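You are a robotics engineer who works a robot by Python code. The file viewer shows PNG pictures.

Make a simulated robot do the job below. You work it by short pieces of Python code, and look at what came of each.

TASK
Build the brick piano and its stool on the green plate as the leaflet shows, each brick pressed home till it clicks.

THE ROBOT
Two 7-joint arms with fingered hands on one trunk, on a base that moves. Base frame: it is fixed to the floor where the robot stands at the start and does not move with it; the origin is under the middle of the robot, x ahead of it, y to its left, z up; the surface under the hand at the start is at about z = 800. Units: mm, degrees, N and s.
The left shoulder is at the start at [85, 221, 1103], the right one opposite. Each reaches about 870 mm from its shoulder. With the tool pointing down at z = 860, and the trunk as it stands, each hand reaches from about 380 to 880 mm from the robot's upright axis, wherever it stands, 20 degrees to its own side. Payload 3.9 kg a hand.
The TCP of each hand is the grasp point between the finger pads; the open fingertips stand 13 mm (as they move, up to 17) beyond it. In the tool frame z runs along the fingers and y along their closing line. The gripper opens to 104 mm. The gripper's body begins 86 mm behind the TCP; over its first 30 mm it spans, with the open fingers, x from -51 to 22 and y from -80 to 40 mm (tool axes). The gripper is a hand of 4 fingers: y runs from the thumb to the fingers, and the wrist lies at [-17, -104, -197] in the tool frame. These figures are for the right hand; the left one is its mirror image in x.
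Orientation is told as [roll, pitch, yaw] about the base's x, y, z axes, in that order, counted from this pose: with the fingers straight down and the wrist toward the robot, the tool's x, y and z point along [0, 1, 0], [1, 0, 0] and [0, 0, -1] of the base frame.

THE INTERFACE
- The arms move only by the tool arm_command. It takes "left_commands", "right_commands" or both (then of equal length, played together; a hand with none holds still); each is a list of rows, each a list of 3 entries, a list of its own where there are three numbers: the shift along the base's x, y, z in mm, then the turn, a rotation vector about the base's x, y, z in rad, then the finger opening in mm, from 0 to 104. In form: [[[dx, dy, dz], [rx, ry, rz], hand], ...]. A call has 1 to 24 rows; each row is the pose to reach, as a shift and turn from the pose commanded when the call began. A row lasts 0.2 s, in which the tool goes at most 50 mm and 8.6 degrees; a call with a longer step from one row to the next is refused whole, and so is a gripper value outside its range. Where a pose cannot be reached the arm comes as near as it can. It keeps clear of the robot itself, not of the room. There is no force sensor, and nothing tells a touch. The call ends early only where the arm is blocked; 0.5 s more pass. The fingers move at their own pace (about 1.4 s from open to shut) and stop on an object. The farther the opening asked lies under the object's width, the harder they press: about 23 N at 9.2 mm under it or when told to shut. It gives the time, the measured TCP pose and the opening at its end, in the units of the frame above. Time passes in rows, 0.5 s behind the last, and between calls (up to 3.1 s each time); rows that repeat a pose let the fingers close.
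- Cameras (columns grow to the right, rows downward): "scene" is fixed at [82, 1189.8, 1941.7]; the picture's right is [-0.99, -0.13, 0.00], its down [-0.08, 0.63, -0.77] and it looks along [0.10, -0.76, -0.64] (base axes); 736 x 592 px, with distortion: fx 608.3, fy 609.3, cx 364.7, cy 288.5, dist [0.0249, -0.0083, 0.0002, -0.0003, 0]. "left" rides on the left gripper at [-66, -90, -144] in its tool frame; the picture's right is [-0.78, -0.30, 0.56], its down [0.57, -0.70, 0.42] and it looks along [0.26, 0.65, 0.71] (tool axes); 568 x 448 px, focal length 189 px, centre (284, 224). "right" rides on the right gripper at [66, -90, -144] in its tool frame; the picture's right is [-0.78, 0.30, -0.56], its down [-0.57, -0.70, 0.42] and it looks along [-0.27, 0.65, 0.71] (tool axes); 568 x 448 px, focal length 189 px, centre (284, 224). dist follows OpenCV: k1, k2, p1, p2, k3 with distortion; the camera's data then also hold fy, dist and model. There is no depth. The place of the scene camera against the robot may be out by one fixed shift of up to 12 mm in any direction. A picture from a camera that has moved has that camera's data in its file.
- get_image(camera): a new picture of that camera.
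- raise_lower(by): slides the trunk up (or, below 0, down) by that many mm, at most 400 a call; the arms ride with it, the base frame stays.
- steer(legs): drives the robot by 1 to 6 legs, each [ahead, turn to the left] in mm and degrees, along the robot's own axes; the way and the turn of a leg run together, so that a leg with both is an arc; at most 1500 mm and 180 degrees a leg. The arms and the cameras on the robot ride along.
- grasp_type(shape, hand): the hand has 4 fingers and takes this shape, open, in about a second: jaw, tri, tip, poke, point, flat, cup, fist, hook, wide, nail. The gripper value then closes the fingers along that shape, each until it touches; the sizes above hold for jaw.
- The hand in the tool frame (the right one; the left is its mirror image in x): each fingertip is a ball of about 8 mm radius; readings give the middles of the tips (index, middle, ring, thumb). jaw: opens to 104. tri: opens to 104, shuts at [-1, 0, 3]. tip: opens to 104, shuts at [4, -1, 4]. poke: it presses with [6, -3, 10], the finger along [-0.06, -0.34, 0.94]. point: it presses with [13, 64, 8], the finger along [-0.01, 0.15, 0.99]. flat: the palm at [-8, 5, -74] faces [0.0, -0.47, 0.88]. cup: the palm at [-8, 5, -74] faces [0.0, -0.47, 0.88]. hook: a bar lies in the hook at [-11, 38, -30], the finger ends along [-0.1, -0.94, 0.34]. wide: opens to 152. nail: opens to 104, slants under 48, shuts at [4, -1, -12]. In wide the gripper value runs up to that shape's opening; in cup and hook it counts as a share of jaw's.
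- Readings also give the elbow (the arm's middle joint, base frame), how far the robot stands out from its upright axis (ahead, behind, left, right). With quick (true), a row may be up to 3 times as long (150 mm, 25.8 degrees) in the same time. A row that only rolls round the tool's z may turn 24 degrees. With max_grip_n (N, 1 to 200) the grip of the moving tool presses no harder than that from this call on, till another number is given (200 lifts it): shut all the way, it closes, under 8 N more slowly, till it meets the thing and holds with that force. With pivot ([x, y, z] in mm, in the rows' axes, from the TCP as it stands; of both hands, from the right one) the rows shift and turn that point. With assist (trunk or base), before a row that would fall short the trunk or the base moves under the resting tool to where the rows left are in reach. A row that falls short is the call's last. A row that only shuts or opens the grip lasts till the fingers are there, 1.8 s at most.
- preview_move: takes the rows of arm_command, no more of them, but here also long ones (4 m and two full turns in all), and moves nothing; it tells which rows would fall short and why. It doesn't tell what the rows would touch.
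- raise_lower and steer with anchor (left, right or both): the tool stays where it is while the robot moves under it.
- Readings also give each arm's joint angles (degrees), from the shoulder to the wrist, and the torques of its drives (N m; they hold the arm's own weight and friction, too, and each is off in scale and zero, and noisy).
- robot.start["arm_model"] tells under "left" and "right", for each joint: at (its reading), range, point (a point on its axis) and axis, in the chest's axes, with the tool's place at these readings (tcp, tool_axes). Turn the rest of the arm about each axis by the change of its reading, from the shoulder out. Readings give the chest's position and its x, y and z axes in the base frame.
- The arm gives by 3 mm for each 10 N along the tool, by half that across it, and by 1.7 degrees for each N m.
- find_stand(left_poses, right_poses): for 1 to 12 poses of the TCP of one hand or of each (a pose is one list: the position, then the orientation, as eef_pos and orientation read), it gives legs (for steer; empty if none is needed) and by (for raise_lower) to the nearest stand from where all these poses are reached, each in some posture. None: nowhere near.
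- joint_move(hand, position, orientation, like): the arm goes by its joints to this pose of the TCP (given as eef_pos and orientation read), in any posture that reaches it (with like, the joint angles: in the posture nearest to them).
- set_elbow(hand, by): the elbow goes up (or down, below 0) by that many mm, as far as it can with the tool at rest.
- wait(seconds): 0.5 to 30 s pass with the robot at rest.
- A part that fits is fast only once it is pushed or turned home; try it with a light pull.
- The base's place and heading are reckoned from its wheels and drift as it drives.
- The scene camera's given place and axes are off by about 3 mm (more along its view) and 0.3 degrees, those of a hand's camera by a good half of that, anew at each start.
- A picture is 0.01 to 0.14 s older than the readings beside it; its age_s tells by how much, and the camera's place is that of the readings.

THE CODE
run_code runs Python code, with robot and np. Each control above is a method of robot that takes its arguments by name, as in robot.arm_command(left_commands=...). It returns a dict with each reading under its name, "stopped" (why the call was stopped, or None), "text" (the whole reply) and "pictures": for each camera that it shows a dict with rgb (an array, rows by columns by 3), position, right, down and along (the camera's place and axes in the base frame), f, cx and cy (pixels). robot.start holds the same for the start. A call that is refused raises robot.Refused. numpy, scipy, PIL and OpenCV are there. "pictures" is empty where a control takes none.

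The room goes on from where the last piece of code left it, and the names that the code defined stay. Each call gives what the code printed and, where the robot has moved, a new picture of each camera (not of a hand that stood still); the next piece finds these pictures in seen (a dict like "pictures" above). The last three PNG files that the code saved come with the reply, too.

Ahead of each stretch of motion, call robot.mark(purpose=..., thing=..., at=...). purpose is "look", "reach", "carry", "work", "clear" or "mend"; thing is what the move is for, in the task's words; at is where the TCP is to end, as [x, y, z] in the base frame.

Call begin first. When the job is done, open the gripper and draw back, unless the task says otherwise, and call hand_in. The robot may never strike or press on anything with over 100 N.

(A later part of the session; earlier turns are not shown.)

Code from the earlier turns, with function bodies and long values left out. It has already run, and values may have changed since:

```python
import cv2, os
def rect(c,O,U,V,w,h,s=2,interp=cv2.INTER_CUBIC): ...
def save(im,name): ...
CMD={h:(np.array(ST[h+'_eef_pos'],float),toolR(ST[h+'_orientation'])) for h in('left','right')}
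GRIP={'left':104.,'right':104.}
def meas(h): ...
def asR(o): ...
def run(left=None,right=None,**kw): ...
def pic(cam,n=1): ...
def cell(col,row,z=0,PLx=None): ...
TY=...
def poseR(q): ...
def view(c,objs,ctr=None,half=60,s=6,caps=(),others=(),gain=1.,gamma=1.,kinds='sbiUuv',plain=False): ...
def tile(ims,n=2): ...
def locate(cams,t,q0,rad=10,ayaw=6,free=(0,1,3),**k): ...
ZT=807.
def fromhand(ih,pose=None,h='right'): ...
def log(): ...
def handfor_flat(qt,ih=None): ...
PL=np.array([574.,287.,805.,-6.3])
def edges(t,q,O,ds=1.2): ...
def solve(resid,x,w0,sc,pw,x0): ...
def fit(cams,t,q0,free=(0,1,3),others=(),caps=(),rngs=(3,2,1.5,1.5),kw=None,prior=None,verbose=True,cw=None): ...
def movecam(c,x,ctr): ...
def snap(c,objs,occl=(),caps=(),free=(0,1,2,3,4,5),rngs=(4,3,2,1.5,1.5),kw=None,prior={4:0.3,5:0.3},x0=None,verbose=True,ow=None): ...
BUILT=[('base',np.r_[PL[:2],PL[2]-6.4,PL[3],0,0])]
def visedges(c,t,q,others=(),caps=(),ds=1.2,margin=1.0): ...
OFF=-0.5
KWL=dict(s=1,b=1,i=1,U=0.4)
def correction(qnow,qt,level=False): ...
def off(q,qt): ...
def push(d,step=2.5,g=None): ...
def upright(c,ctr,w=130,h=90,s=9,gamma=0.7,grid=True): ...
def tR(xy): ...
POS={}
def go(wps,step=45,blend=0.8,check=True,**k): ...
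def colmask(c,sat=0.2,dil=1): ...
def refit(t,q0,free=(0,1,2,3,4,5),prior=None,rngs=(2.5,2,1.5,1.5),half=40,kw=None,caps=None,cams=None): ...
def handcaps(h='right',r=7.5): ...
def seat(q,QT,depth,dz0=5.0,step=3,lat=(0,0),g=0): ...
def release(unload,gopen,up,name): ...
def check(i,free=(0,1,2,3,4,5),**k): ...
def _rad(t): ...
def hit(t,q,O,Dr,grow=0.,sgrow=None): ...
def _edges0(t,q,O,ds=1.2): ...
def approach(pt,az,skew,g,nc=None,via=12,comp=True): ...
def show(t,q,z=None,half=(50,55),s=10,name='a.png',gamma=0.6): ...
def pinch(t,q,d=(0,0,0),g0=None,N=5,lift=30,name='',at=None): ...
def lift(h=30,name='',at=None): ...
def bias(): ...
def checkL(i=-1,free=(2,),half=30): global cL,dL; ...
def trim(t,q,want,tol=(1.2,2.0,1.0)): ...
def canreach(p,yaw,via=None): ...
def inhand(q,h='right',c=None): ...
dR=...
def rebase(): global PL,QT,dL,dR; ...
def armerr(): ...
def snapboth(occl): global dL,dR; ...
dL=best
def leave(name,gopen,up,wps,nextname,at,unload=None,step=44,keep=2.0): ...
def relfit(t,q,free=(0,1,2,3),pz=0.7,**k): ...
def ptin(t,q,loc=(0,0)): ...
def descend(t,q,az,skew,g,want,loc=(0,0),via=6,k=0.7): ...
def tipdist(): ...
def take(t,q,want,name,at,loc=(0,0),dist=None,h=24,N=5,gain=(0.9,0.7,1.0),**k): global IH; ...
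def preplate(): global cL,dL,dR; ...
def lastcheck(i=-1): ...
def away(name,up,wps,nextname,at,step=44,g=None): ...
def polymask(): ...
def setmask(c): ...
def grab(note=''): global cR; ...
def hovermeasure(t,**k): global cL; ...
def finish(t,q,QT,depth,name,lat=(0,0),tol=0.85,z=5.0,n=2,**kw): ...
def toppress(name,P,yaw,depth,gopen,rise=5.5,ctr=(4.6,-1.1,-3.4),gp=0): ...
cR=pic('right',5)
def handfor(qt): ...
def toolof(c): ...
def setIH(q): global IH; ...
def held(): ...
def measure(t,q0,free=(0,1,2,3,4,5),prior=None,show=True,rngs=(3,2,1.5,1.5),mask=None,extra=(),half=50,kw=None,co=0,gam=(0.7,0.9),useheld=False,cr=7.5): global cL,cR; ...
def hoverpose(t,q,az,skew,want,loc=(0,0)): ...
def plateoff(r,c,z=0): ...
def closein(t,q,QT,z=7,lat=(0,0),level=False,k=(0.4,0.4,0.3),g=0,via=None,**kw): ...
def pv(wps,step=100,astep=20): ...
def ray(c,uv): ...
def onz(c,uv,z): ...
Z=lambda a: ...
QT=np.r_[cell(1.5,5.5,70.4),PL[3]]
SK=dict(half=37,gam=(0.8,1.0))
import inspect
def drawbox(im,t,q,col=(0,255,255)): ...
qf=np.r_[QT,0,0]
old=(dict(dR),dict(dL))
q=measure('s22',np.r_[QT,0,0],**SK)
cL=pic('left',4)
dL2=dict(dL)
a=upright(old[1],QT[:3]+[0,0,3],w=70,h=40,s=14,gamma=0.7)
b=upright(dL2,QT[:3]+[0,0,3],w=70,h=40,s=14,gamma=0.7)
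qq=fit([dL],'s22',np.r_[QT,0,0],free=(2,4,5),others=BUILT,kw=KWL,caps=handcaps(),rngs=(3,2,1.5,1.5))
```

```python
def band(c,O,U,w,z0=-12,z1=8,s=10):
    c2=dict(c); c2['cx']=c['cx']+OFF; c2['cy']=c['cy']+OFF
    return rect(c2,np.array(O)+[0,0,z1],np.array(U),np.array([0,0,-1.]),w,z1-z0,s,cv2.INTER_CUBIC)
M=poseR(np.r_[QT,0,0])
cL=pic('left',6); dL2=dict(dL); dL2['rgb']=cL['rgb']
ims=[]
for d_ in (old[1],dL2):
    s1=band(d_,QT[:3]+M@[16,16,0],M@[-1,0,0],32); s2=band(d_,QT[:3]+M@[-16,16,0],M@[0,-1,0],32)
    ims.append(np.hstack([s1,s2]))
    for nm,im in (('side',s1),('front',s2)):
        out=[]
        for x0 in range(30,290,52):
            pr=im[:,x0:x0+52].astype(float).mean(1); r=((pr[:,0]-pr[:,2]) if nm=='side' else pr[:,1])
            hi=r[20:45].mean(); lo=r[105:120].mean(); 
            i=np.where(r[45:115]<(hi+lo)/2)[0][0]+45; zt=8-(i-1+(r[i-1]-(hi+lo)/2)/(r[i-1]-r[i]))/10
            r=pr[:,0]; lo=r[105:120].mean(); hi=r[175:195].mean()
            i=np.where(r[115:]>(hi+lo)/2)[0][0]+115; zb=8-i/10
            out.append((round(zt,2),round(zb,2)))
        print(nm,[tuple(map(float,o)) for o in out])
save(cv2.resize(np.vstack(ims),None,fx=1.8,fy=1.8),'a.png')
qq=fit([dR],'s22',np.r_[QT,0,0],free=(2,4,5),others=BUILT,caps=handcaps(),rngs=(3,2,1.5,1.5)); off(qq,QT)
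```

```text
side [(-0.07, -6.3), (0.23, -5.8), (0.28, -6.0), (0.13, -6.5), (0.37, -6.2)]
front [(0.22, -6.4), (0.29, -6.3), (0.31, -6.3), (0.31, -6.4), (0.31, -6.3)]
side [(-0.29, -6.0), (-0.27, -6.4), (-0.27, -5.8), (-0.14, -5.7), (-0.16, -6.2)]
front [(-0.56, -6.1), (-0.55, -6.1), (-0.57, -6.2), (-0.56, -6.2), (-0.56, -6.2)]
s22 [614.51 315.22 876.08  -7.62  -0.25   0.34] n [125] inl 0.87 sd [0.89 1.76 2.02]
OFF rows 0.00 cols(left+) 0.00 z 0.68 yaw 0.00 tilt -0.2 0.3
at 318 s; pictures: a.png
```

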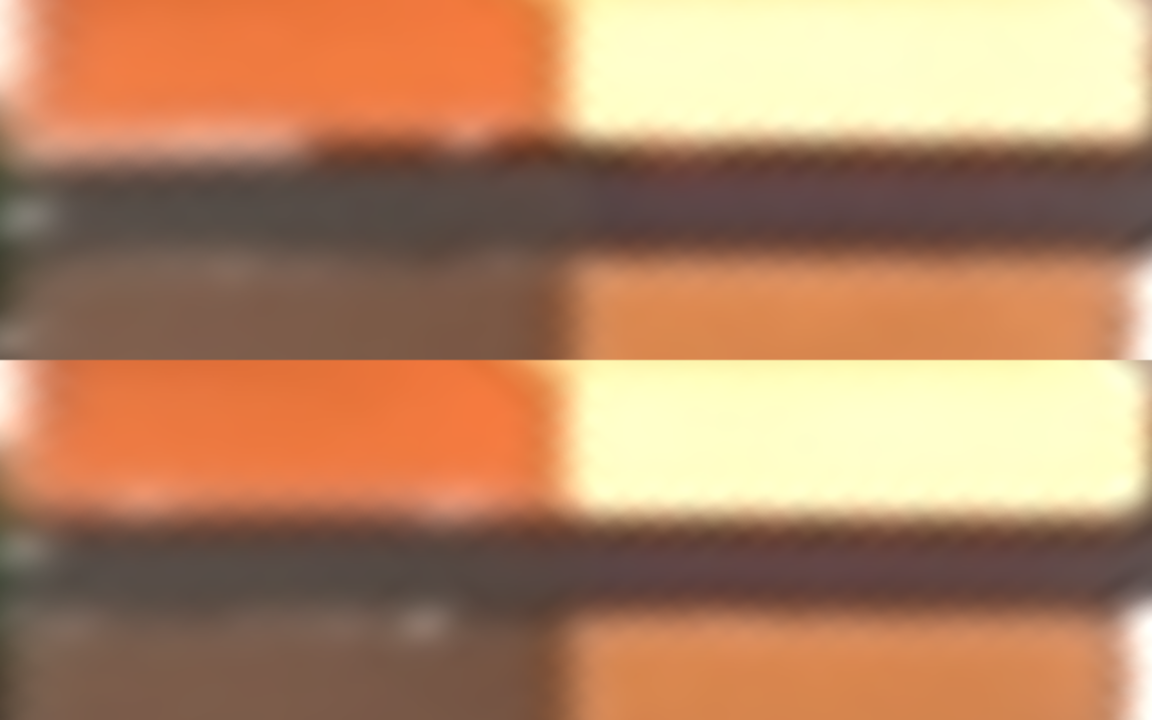

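```python
BUILT.append(('s22',np.r_[QT,0,0]))
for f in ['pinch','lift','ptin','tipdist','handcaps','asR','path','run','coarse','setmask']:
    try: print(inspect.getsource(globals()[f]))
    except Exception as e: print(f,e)
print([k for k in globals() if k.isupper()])
print(ZT)
```

```text
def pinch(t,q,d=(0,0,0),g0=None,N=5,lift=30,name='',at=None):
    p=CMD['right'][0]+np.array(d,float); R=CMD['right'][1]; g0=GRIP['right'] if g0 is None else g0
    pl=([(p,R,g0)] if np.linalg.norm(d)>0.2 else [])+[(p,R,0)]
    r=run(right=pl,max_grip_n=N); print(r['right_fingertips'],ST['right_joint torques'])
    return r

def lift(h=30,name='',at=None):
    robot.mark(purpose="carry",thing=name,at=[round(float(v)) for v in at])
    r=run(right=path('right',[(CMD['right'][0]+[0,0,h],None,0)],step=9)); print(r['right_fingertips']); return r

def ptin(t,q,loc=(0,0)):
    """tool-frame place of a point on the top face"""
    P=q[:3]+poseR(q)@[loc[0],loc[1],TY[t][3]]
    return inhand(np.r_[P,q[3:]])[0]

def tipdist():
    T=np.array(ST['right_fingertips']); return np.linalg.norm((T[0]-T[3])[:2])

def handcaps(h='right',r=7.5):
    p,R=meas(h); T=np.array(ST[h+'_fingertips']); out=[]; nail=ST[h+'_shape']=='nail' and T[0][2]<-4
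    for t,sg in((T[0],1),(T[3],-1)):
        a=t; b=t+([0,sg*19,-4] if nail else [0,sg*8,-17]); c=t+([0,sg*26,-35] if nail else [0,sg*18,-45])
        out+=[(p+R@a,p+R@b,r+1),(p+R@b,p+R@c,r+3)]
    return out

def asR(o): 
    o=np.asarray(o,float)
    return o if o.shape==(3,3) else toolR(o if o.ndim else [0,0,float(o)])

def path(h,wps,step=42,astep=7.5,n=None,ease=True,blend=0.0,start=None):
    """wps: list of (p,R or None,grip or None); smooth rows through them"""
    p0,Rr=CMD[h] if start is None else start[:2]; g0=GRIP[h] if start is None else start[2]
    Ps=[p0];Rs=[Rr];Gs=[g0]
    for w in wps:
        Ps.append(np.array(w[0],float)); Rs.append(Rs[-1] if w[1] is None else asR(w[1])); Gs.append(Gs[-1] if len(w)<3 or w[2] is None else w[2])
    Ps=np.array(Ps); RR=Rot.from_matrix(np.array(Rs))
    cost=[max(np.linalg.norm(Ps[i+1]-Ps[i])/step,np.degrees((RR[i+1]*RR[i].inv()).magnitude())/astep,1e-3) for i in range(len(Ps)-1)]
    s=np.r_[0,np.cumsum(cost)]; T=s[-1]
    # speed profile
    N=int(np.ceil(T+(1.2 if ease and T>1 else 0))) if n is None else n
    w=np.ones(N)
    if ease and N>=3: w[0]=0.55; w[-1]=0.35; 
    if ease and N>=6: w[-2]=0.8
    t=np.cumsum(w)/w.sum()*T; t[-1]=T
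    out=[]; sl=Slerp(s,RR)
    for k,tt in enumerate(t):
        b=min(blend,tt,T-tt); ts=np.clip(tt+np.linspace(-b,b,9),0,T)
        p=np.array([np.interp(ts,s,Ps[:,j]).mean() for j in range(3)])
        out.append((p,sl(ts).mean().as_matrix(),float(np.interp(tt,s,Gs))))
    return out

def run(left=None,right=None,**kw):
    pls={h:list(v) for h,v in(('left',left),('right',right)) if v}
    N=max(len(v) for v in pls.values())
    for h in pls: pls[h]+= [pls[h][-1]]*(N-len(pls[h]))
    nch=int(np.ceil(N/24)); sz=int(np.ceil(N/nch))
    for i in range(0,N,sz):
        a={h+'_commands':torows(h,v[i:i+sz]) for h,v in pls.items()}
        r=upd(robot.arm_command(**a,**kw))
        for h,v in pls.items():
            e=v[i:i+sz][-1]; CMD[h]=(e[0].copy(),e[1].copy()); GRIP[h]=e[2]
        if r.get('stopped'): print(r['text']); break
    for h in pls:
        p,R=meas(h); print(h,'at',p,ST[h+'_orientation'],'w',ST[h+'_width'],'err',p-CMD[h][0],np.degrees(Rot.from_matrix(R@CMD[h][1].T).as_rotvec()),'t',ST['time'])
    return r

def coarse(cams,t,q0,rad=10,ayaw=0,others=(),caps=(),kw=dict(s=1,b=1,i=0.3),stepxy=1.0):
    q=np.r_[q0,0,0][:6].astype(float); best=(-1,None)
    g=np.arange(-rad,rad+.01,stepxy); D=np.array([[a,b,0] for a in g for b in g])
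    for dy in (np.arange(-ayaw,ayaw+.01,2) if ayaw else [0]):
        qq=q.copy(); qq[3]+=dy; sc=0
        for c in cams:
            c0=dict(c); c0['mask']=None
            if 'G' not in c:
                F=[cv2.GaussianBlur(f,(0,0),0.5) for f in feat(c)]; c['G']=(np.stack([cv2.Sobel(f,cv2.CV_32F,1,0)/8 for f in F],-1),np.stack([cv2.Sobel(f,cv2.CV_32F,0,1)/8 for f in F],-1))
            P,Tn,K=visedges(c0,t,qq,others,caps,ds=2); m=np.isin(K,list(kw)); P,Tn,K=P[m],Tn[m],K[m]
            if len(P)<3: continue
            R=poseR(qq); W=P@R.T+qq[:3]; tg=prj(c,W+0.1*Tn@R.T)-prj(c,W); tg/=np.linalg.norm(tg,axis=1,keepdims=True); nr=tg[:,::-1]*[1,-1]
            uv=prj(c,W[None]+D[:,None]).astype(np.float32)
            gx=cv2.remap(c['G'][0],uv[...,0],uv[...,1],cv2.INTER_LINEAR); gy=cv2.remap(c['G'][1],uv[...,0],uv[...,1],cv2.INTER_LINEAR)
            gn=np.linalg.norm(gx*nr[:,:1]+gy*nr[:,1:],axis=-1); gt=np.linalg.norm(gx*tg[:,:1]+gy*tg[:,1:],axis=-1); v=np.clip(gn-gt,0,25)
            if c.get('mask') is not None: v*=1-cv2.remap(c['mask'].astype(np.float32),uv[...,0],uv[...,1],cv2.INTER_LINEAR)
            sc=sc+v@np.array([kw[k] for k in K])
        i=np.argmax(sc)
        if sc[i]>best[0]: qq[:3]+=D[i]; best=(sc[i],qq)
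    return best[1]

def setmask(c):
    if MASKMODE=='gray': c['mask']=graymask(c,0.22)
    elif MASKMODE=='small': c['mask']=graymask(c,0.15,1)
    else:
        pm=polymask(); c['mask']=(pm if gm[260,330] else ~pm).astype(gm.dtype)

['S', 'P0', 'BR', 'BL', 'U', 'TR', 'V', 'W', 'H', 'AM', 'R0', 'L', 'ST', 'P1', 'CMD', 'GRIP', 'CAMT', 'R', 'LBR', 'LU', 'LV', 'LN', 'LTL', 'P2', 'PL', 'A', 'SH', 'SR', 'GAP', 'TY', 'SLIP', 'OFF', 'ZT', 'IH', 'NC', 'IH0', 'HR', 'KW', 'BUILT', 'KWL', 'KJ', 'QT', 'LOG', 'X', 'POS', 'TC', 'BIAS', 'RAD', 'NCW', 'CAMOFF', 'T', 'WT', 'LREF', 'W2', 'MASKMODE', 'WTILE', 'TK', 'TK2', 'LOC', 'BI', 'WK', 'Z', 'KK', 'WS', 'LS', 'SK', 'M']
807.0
at 318 s; pictures: none, as the robot has not moved
```

```python
cS=pic('scene',4)
ims=[view(cS,[(t,POS[k])],half=20,s=12,plain=True) for k,t in (('red1','r11'),('grn','rp11'),('k22','r22'),('red','p22'))]
save(tile(ims),'a.png')
W1=[5.3,-2.5,-4.3]
p,R=hoverpose('r11',POS['red1'],66+12,12,W1)
print(p)
p0=meas('right')[0]
wps=[(np.r_[p0[:2],925],CMD['right'][1],26),(np.array([615,150,925.]),asR(68),16),(np.array([620,-200,900.]),asR(66),16),(p+[0,0,45],R,16),(p+[0,0,14],R,16)]
print(pv(wps))
wps=[(np.r_[p0[:2],925],CMD['right'][1],26),(np.array([605,150,925.]),asR(68),16),(p+[0,0,45],R,16),(p+[0,0,14],R,16)]
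print(pv(wps))
```

```text
[ 566.75 -374.1   821.9 ]
every row is in reach
every row is in reach
at 318 s; pictures: scene, a.png
```

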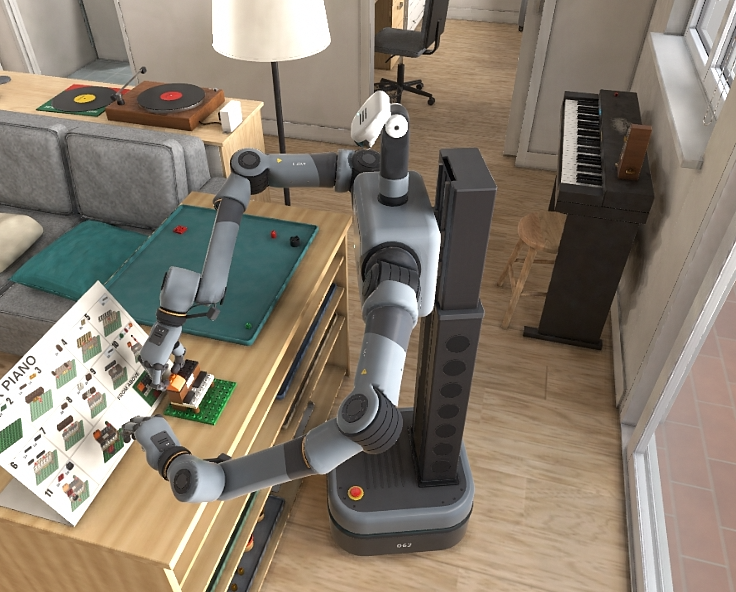

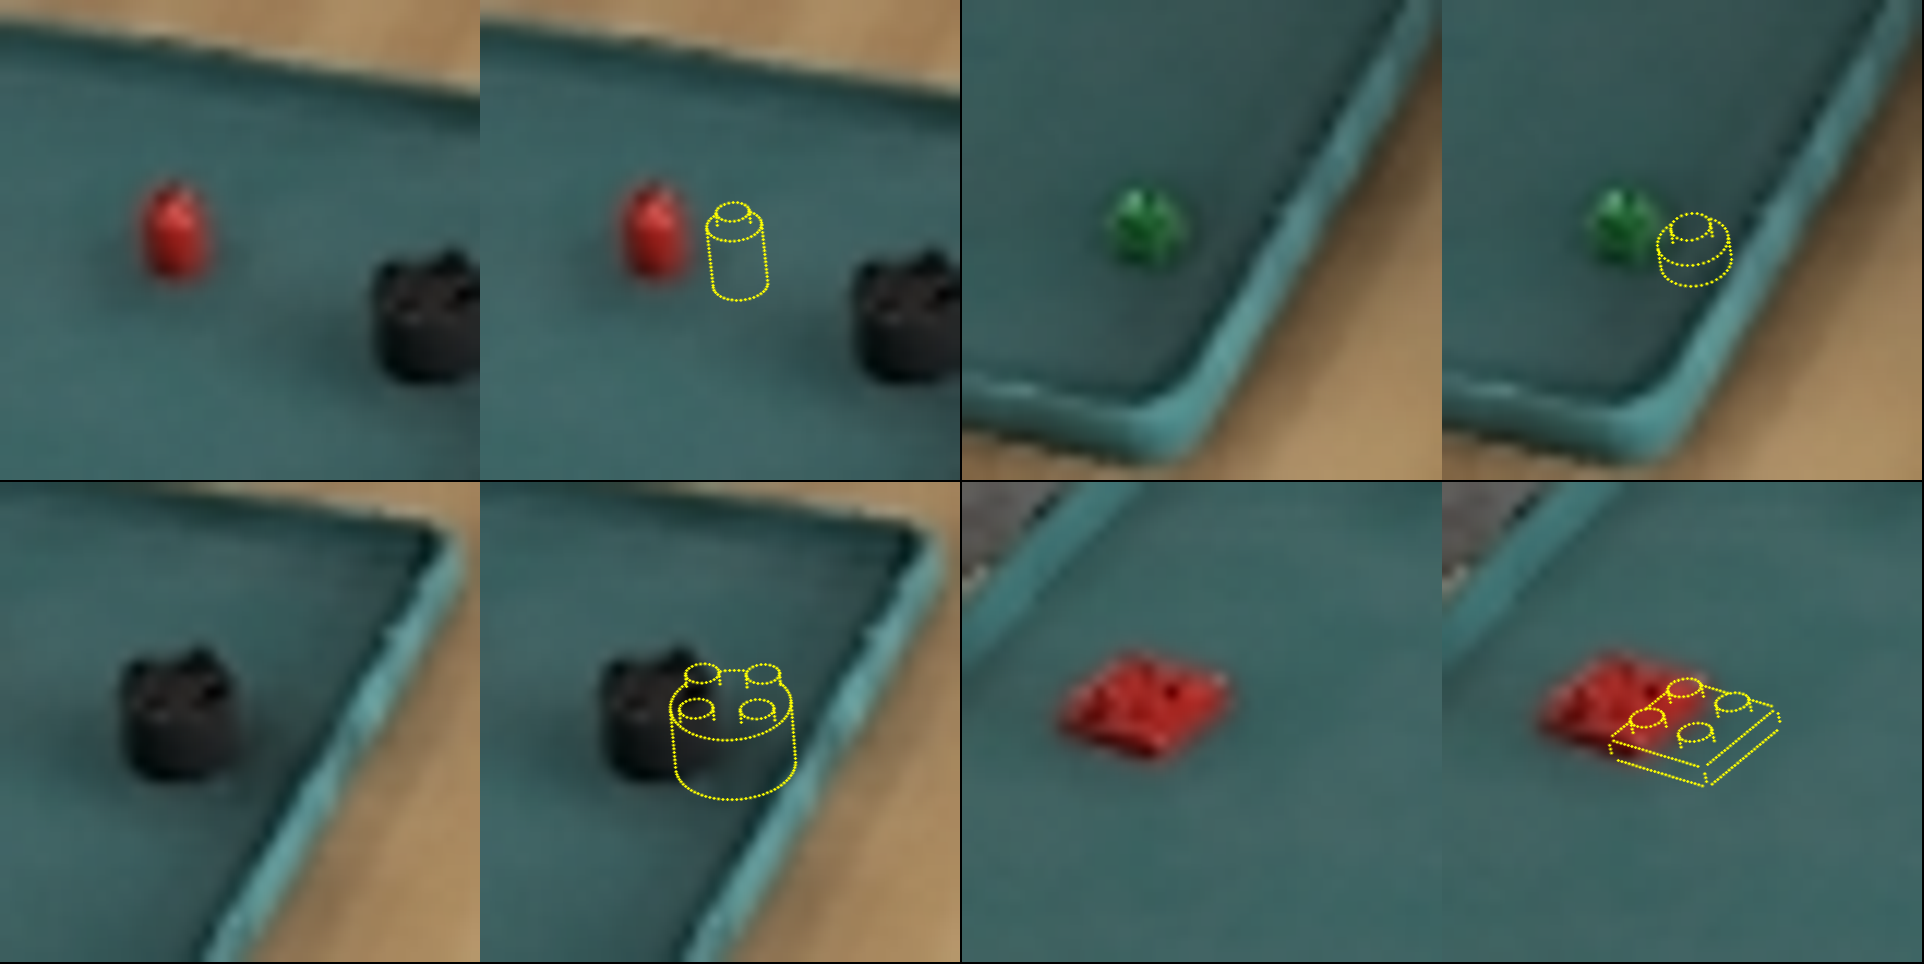

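```python
p,R=hoverpose('r11',POS['red1'],66+12,12,W1)
wps=[(np.array([622,270,922.]),asR(68),20),(np.array([608,150,922.]),asR(68),16),(p+[4,40,45],R,16),(p+[0,0,16],R,16)]
r=leave("orange slope brick",28,15,wps,"red round brick",p,keep=3); assert r is not None
MASKMODE='small'
grab(); q=locate([cR],'r11',POS['red1'],9,0,caps=handcaps()); q=relfit('r11',q,free=(0,1,2))
show('r11',q,half=(40,45),s=10); print(ptin('r11',q))
preplate(); lastcheck()
```

```text
right at [629.4 315.5 907.7] [0.0, -0.1, 68.5] w 27.7 err [-0.32  0.01  0.8 ] [ 0.09 -0.04 -0.13] t 319.5
right at [ 565.1 -377.3  839. ] [-0.1, -0.2, 66.1] w 15.4 err [-1.65 -3.2   1.1 ] [ 0.14 -0.17  0.1 ] t 323.6
[[9.3, 14.7, -12.3], [-10.8, -3.4, -46.1], [-29.8, -7.0, -53.7], [1.2, -17.3, -12.9]] [96.3, 123.8, -125.9, 112.1, 137.7, -46.2, -79.6]
r11 [ 561.68 -376.73  807.      0.      0.      0.  ] n [71] inl 0.90 sd [0.41 0.32]
r11 [ 561.68 -376.73  807.      0.      0.      0.  ] n [71] inl 0.90 sd [0.49 0.35 0.46]
[ 3.8  -0.88 13.02]
snap [-1.3  -4.7  -0.42 -0.4   0.01 -0.06] n 1873 inl 0.80 sd [0.13 0.18 0.08 0.08 0.07 0.08]
PL [578.32 291.36 805.    -7.32]
s22 [614.13 319.02 875.36  -7.32  -0.24  -0.65] n [149] inl 0.86 sd [0.18 0.61 0.69]
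OFF rows 0.00 cols(left+) 0.00 z -0.04 yaw 0.00 tilt -0.2 -0.7
at 324 s; pictures: scene, right, left, a.png
```

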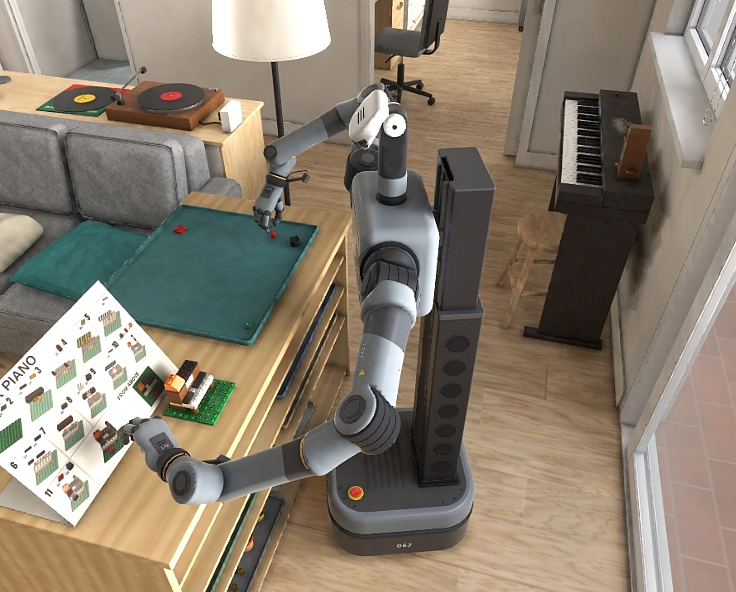

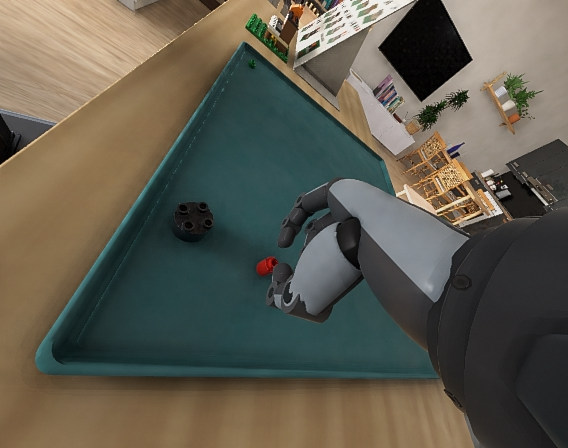

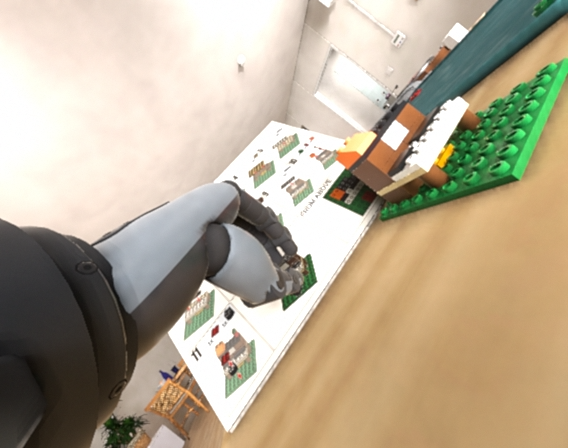

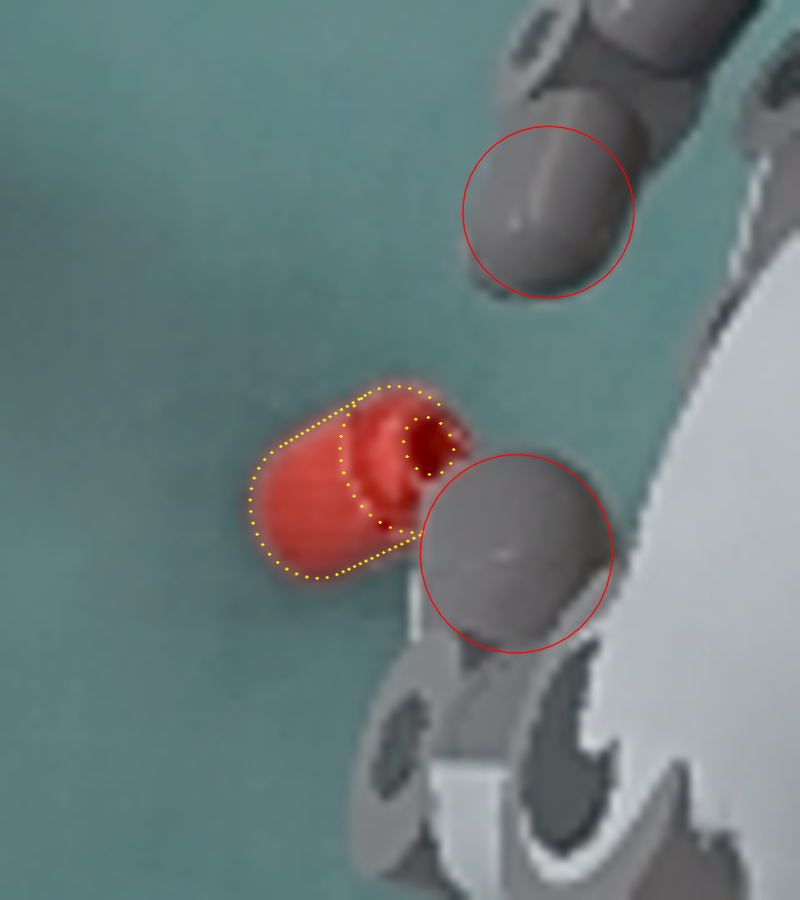

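```python
W1=[5.3,-2.0,-4.3]
q=descend('r11',q,78,12,16,W1,via=7,k=0.5)
show('r11',q,half=(40,45),s=10)
QT=np.r_[cell(6,6,70.4),PL[3]]; print(QT)
```

```text
right at [ 566.  -374.6  823.9] [-0.1, -0.1, 66.1] w 15.4 err [-1.88  0.71  2.73] [ 0.05 -0.13  0.1 ] t 325.3
[[9.3, 14.7, -12.3], [-10.8, -3.4, -46.1], [-29.8, -7.0, -53.7], [1.2, -17.3, -12.9]]
r11 [ 561.77 -376.84  807.      0.      0.      0.  ] n [52] inl 0.88 sd [0.49 0.45 0.46]
top point in hand [ 3.4  -2.94 -3.54] want [5.3, -2.0, -4.3] armerr [-1.84  0.25  2.11]
[612.89 246.59 875.4   -7.32]
at 325 s; pictures: scene, right, a.png
```

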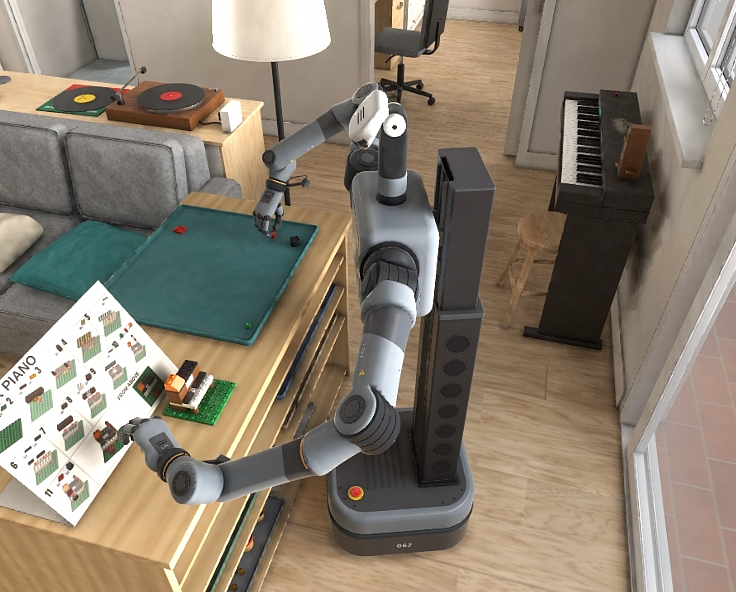

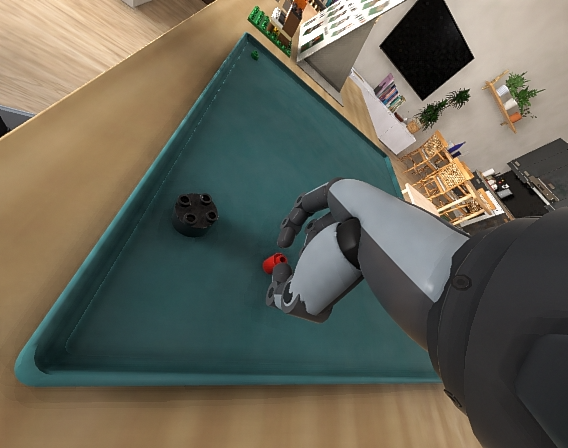

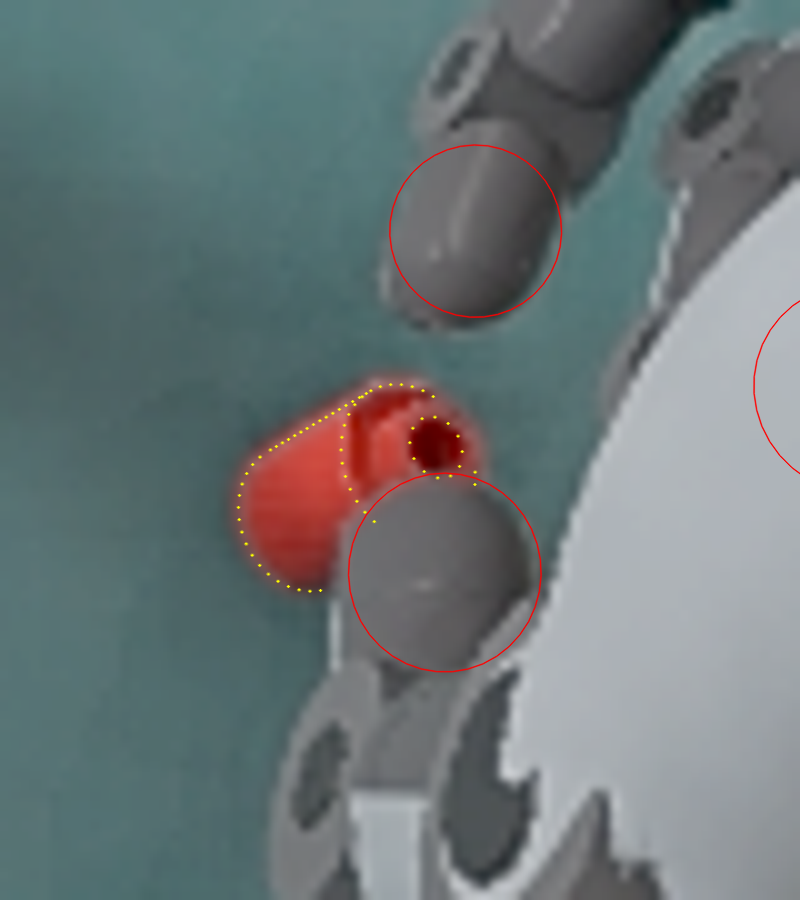

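```python
def nudge(t,q,want,gain=(1,1,1),loc=(0,0),**k):
    e=(ptin(t,q,loc)-np.array(want))*gain; d=meas('right')[1]@e; print('trim',d)
    run(right=[(CMD['right'][0]+d,CMD['right'][1],GRIP['right'])])
    grab(); q=relfit(t,q,**k); print('top point in hand',ptin(t,q,loc),'armerr',armerr()); return q
q=nudge('r11',q,W1,gain=(1.0,0.7,0.9),free=(0,1,2))
show('r11',q,half=(40,45),s=10)
```

```text
trim [ 1.48 -1.37 -0.68]
right at [ 568.2 -377.8  821.5] [-0.1, -0.1, 66.0] w 15.4 err [-1.16 -1.12  1.01] [ 0.05 -0.13 -0.  ] t 325.8
r11 [ 561.19 -375.62  807.02    0.      0.      0.  ] n [61] inl 0.91 sd [0.47 0.37 0.46]
top point in hand [ 5.69 -0.91 -3.76] armerr [-1.87 -0.77  1.49]
at 326 s; pictures: scene, a.png
```

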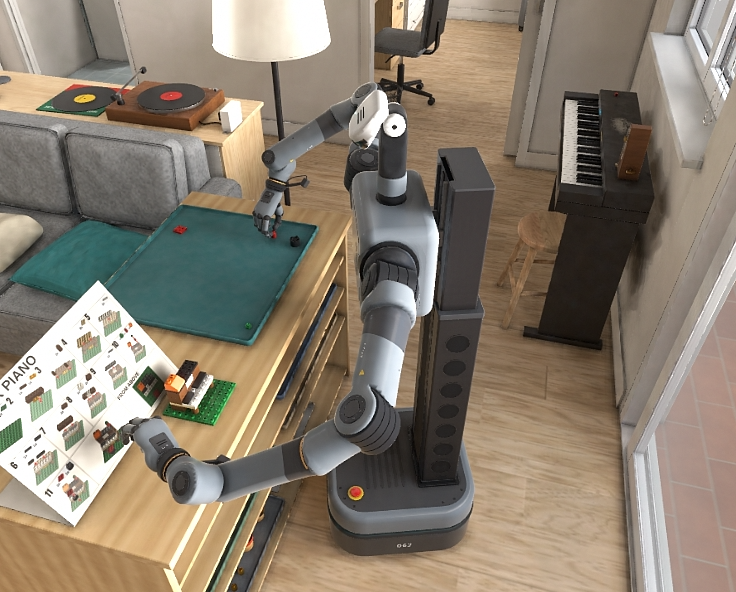

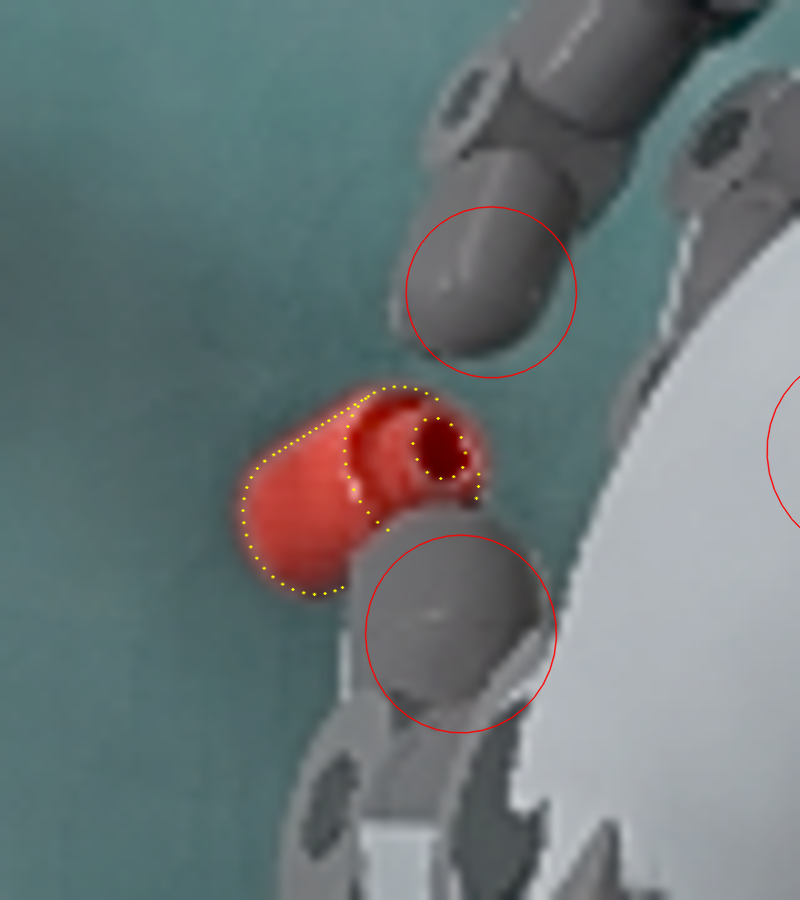

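```python
pinch('r11',q); print('tip distance %.1f'%tipdist())
grab(); q=fit([cR],'r11',q,free=(0,1,2,4,5),caps=handcaps(),rngs=(3,2,1.5,1.5),prior={2:0.7,4:1,5:1}); print('top point in hand',ptin('r11',q)); IH=inhand(q)
show('r11',q,half=(40,45),s=10)
```

```text
right at [ 568.4 -377.5  821.8] [-0.1, -0.1, 66.1] w 9.1 err [-0.96 -0.82  1.31] [ 0.05 -0.13  0.1 ] t 326.9
[[8.3, 10.9, -11.8], [-10.8, -3.3, -51.8], [-29.8, -6.8, -58.5], [0.6, -14.2, -12.7]] [5.6, -0.78, 7.76, -2.1, 0.13, 0.12, 0.03]
tip distance 26.3
r11 [ 561.08 -375.09  807.01    0.      0.11    0.04] n [63] inl 0.89 sd [0.5  0.42 0.46 0.63 0.64]
top point in hand [ 5.79 -0.91 -3.55]
at 327 s; pictures: scene, right, a.png
```

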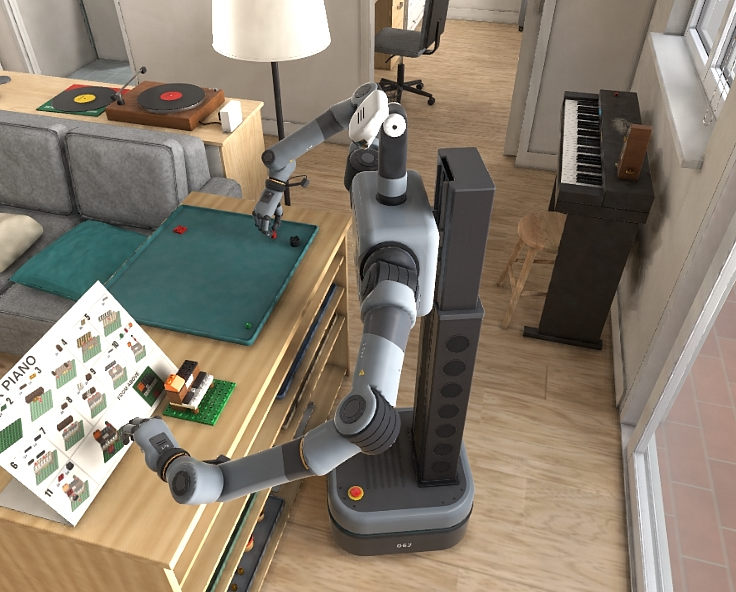

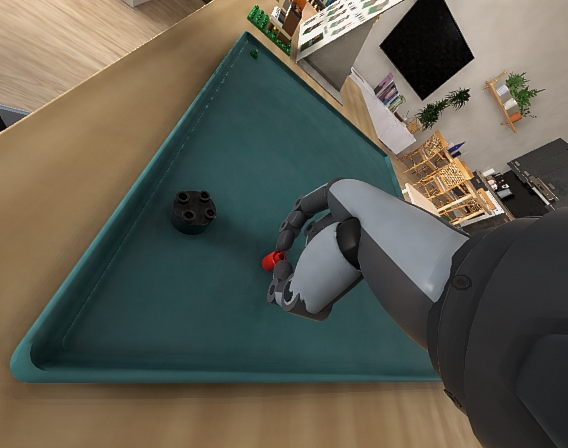

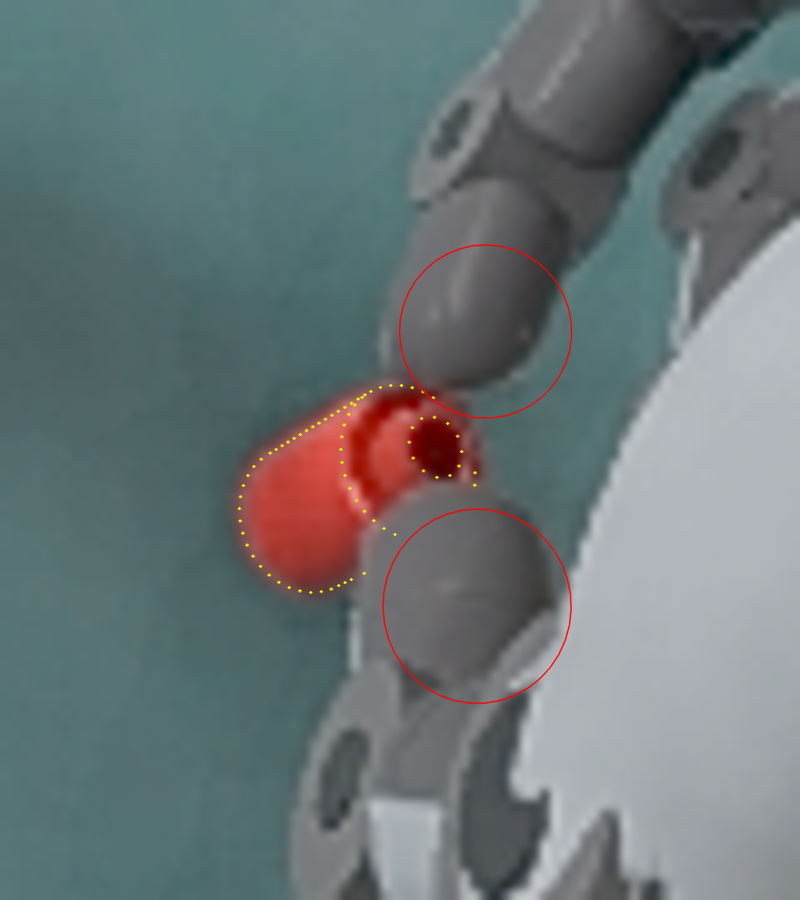

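```python
robot.mark(purpose="mend",thing="red round brick",at=[568,-377,824])
p,R=CMD['right']; z0=cR['position'][2]
run(right=[(p,R,14),(p+[0,0,2.2],R,14)])
grab(); q=relfit('r11',q,free=(0,1,2)); print('top point in hand',ptin('r11',q),'rose',cR['position'][2]-z0)
show('r11',q,half=(40,45),s=10)
```

```text
right at [ 569.  -376.5  824.2] [-0.2, -0.1, 66.1] w 13.7 err [-0.36  0.18  1.51] [ 0.01 -0.22  0.1 ] t 328.2
r11 [ 562.58 -375.6   806.99    0.      0.      0.  ] n [65] inl 0.87 sd [0.47 0.37 0.46]
top point in hand [ 6.39 -2.14 -2.63] rose 0.7999999999999545
at 328 s; pictures: scene, right, a.png
```

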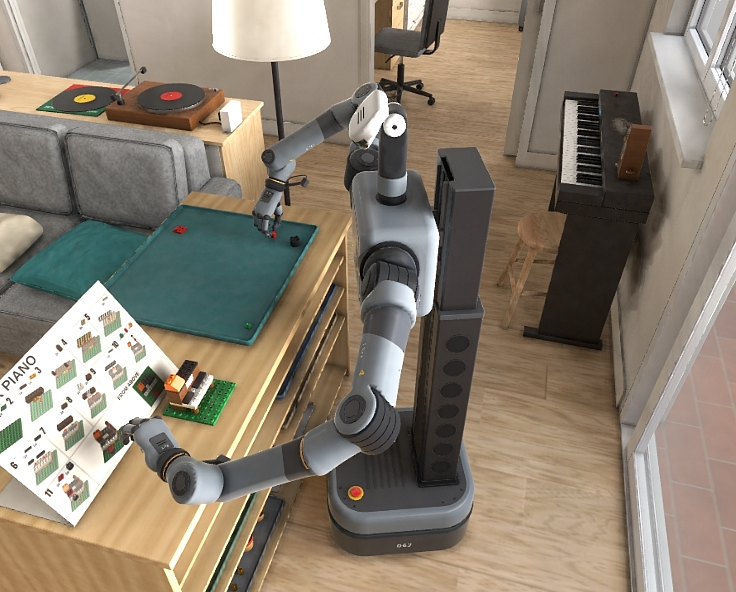

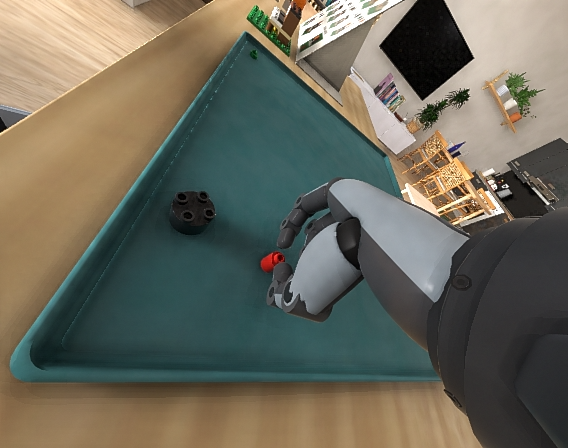

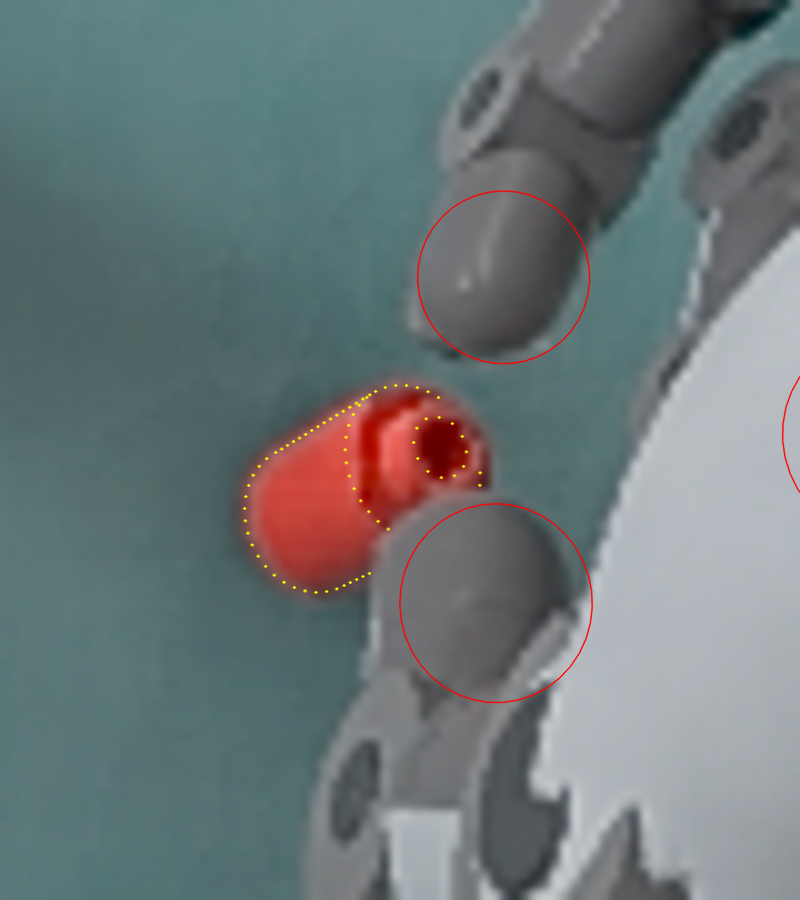

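```python
pinch('r11',q); print('tip distance %.1f'%tipdist())
grab(); q=fit([cR],'r11',q,free=(0,1,2,4,5),caps=handcaps(),rngs=(3,2,1.5,1.5),prior={2:0.7,4:1,5:1}); print('top point in hand',ptin('r11',q)); IH=inhand(q)
show('r11',q,half=(40,45),s=10)
```

```text
right at [ 568.8 -376.5  824.3] [-0.1, -0.1, 66.1] w 3.0 err [-0.56  0.18  1.61] [ 0.05 -0.13  0.1 ] t 329.5
[[8.2, 6.7, -11.9], [-10.9, -2.5, -51.4], [-30.5, -7.5, -59.0], [-0.3, -12.8, -12.7]] [5.99, -0.49, 8.22, -1.23, -0.09, -0.04, 0.03]
tip distance 21.3
r11 [ 562.61 -375.91  806.98    0.     -0.06   -0.06] n [60] inl 0.81 sd [0.56 0.45 0.46 0.64 0.65]
top point in hand [ 5.79 -2.41 -2.53]
at 330 s; pictures: scene, right, a.png
```

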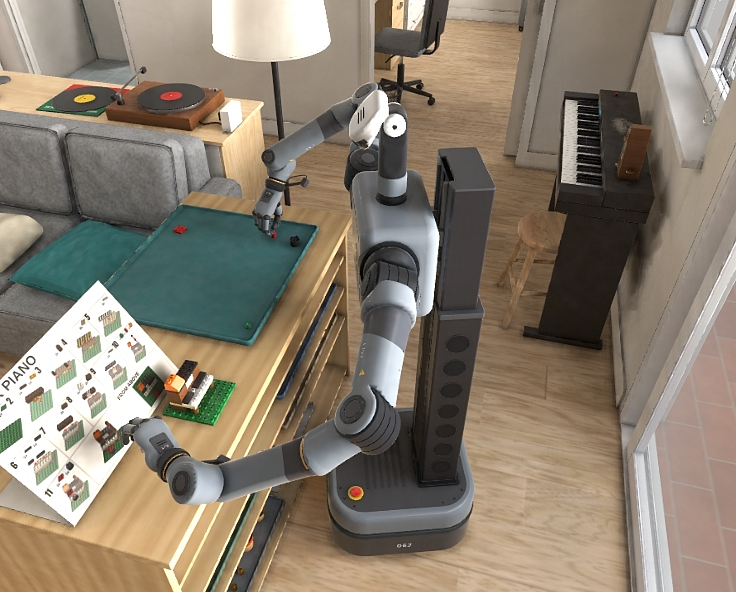

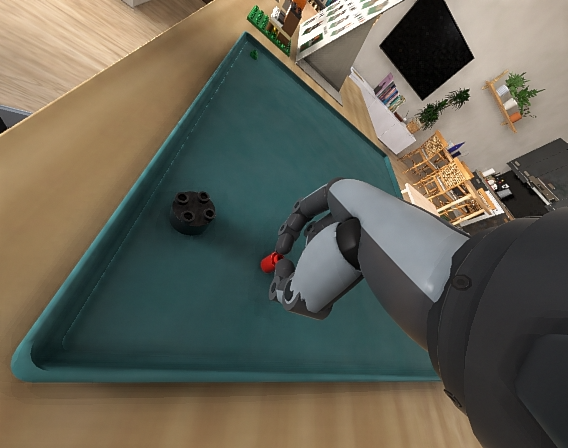

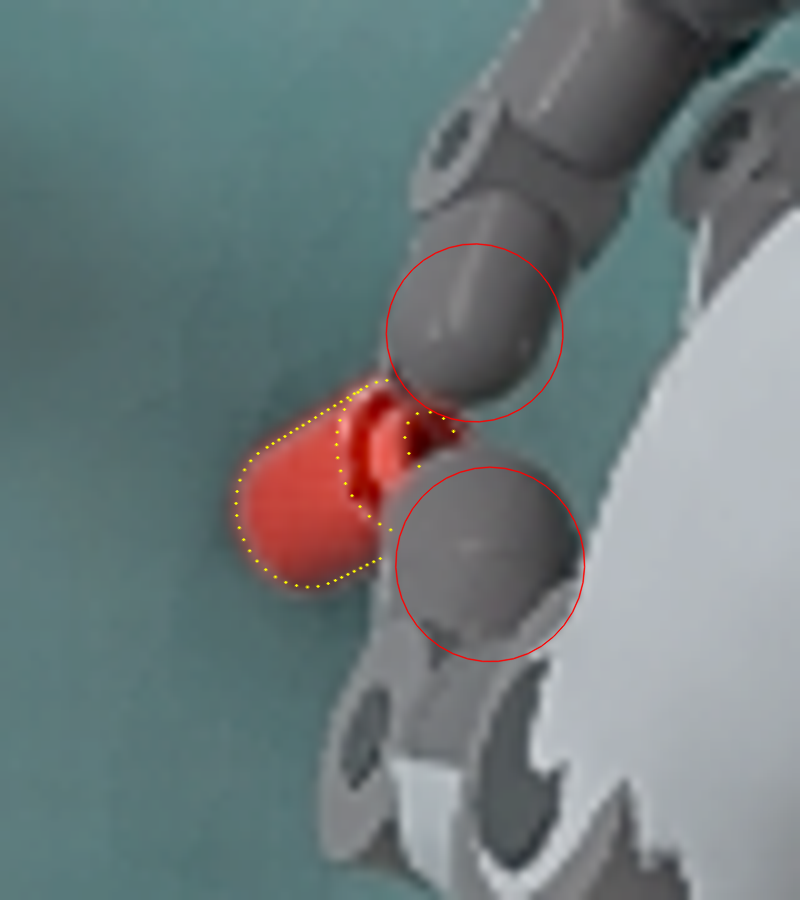

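```python
pT,RT=handfor_flat(np.r_[QT[:3],0.]); print(pT)
lift(24,"red round brick",pT); print('tip distance %.1f'%tipdist())
grab(); q=fit([cR],'r11',fromhand(IH),free=(0,1,2,4,5),caps=handcaps(),rngs=(3,2,1.5,1.5),prior={2:1.0}); print('top point in hand',ptin('r11',q)); IH=inhand(q)
show('r11',q,half=(40,45),s=10)
qk=locate([cR],'r22',POS['k22'],9,0,free=(0,1)); print(qk)
```

```text
[619.19 246.48 892.07]
right at [ 569.2 -376.4  847.9] [-0.2, -0.1, 66.1] w 2.8 err [-0.16  0.28  1.21] [ 0.01 -0.22  0.1 ] t 330.7
[[8.3, 6.9, -11.2], [-11.5, -3.9, -53.3], [-30.5, -6.3, -60.2], [-0.3, -12.8, -12.7]]
tip distance 21.5
r11 [ 562.09 -376.22  831.21   -0.     -2.14   -0.66] n [58] inl 0.87 sd [0.83 0.66 0.66 2.55 2.38]
top point in hand [ 6.52 -2.85 -3.63]
r22 [ 486.72 -344.82  807.      6.48    0.      0.  ] n [61] inl 0.73 sd [0.38 0.43]
[ 486.72 -344.82  807.      6.48    0.      0.  ]
at 331 s; pictures: scene, right, a.png
```

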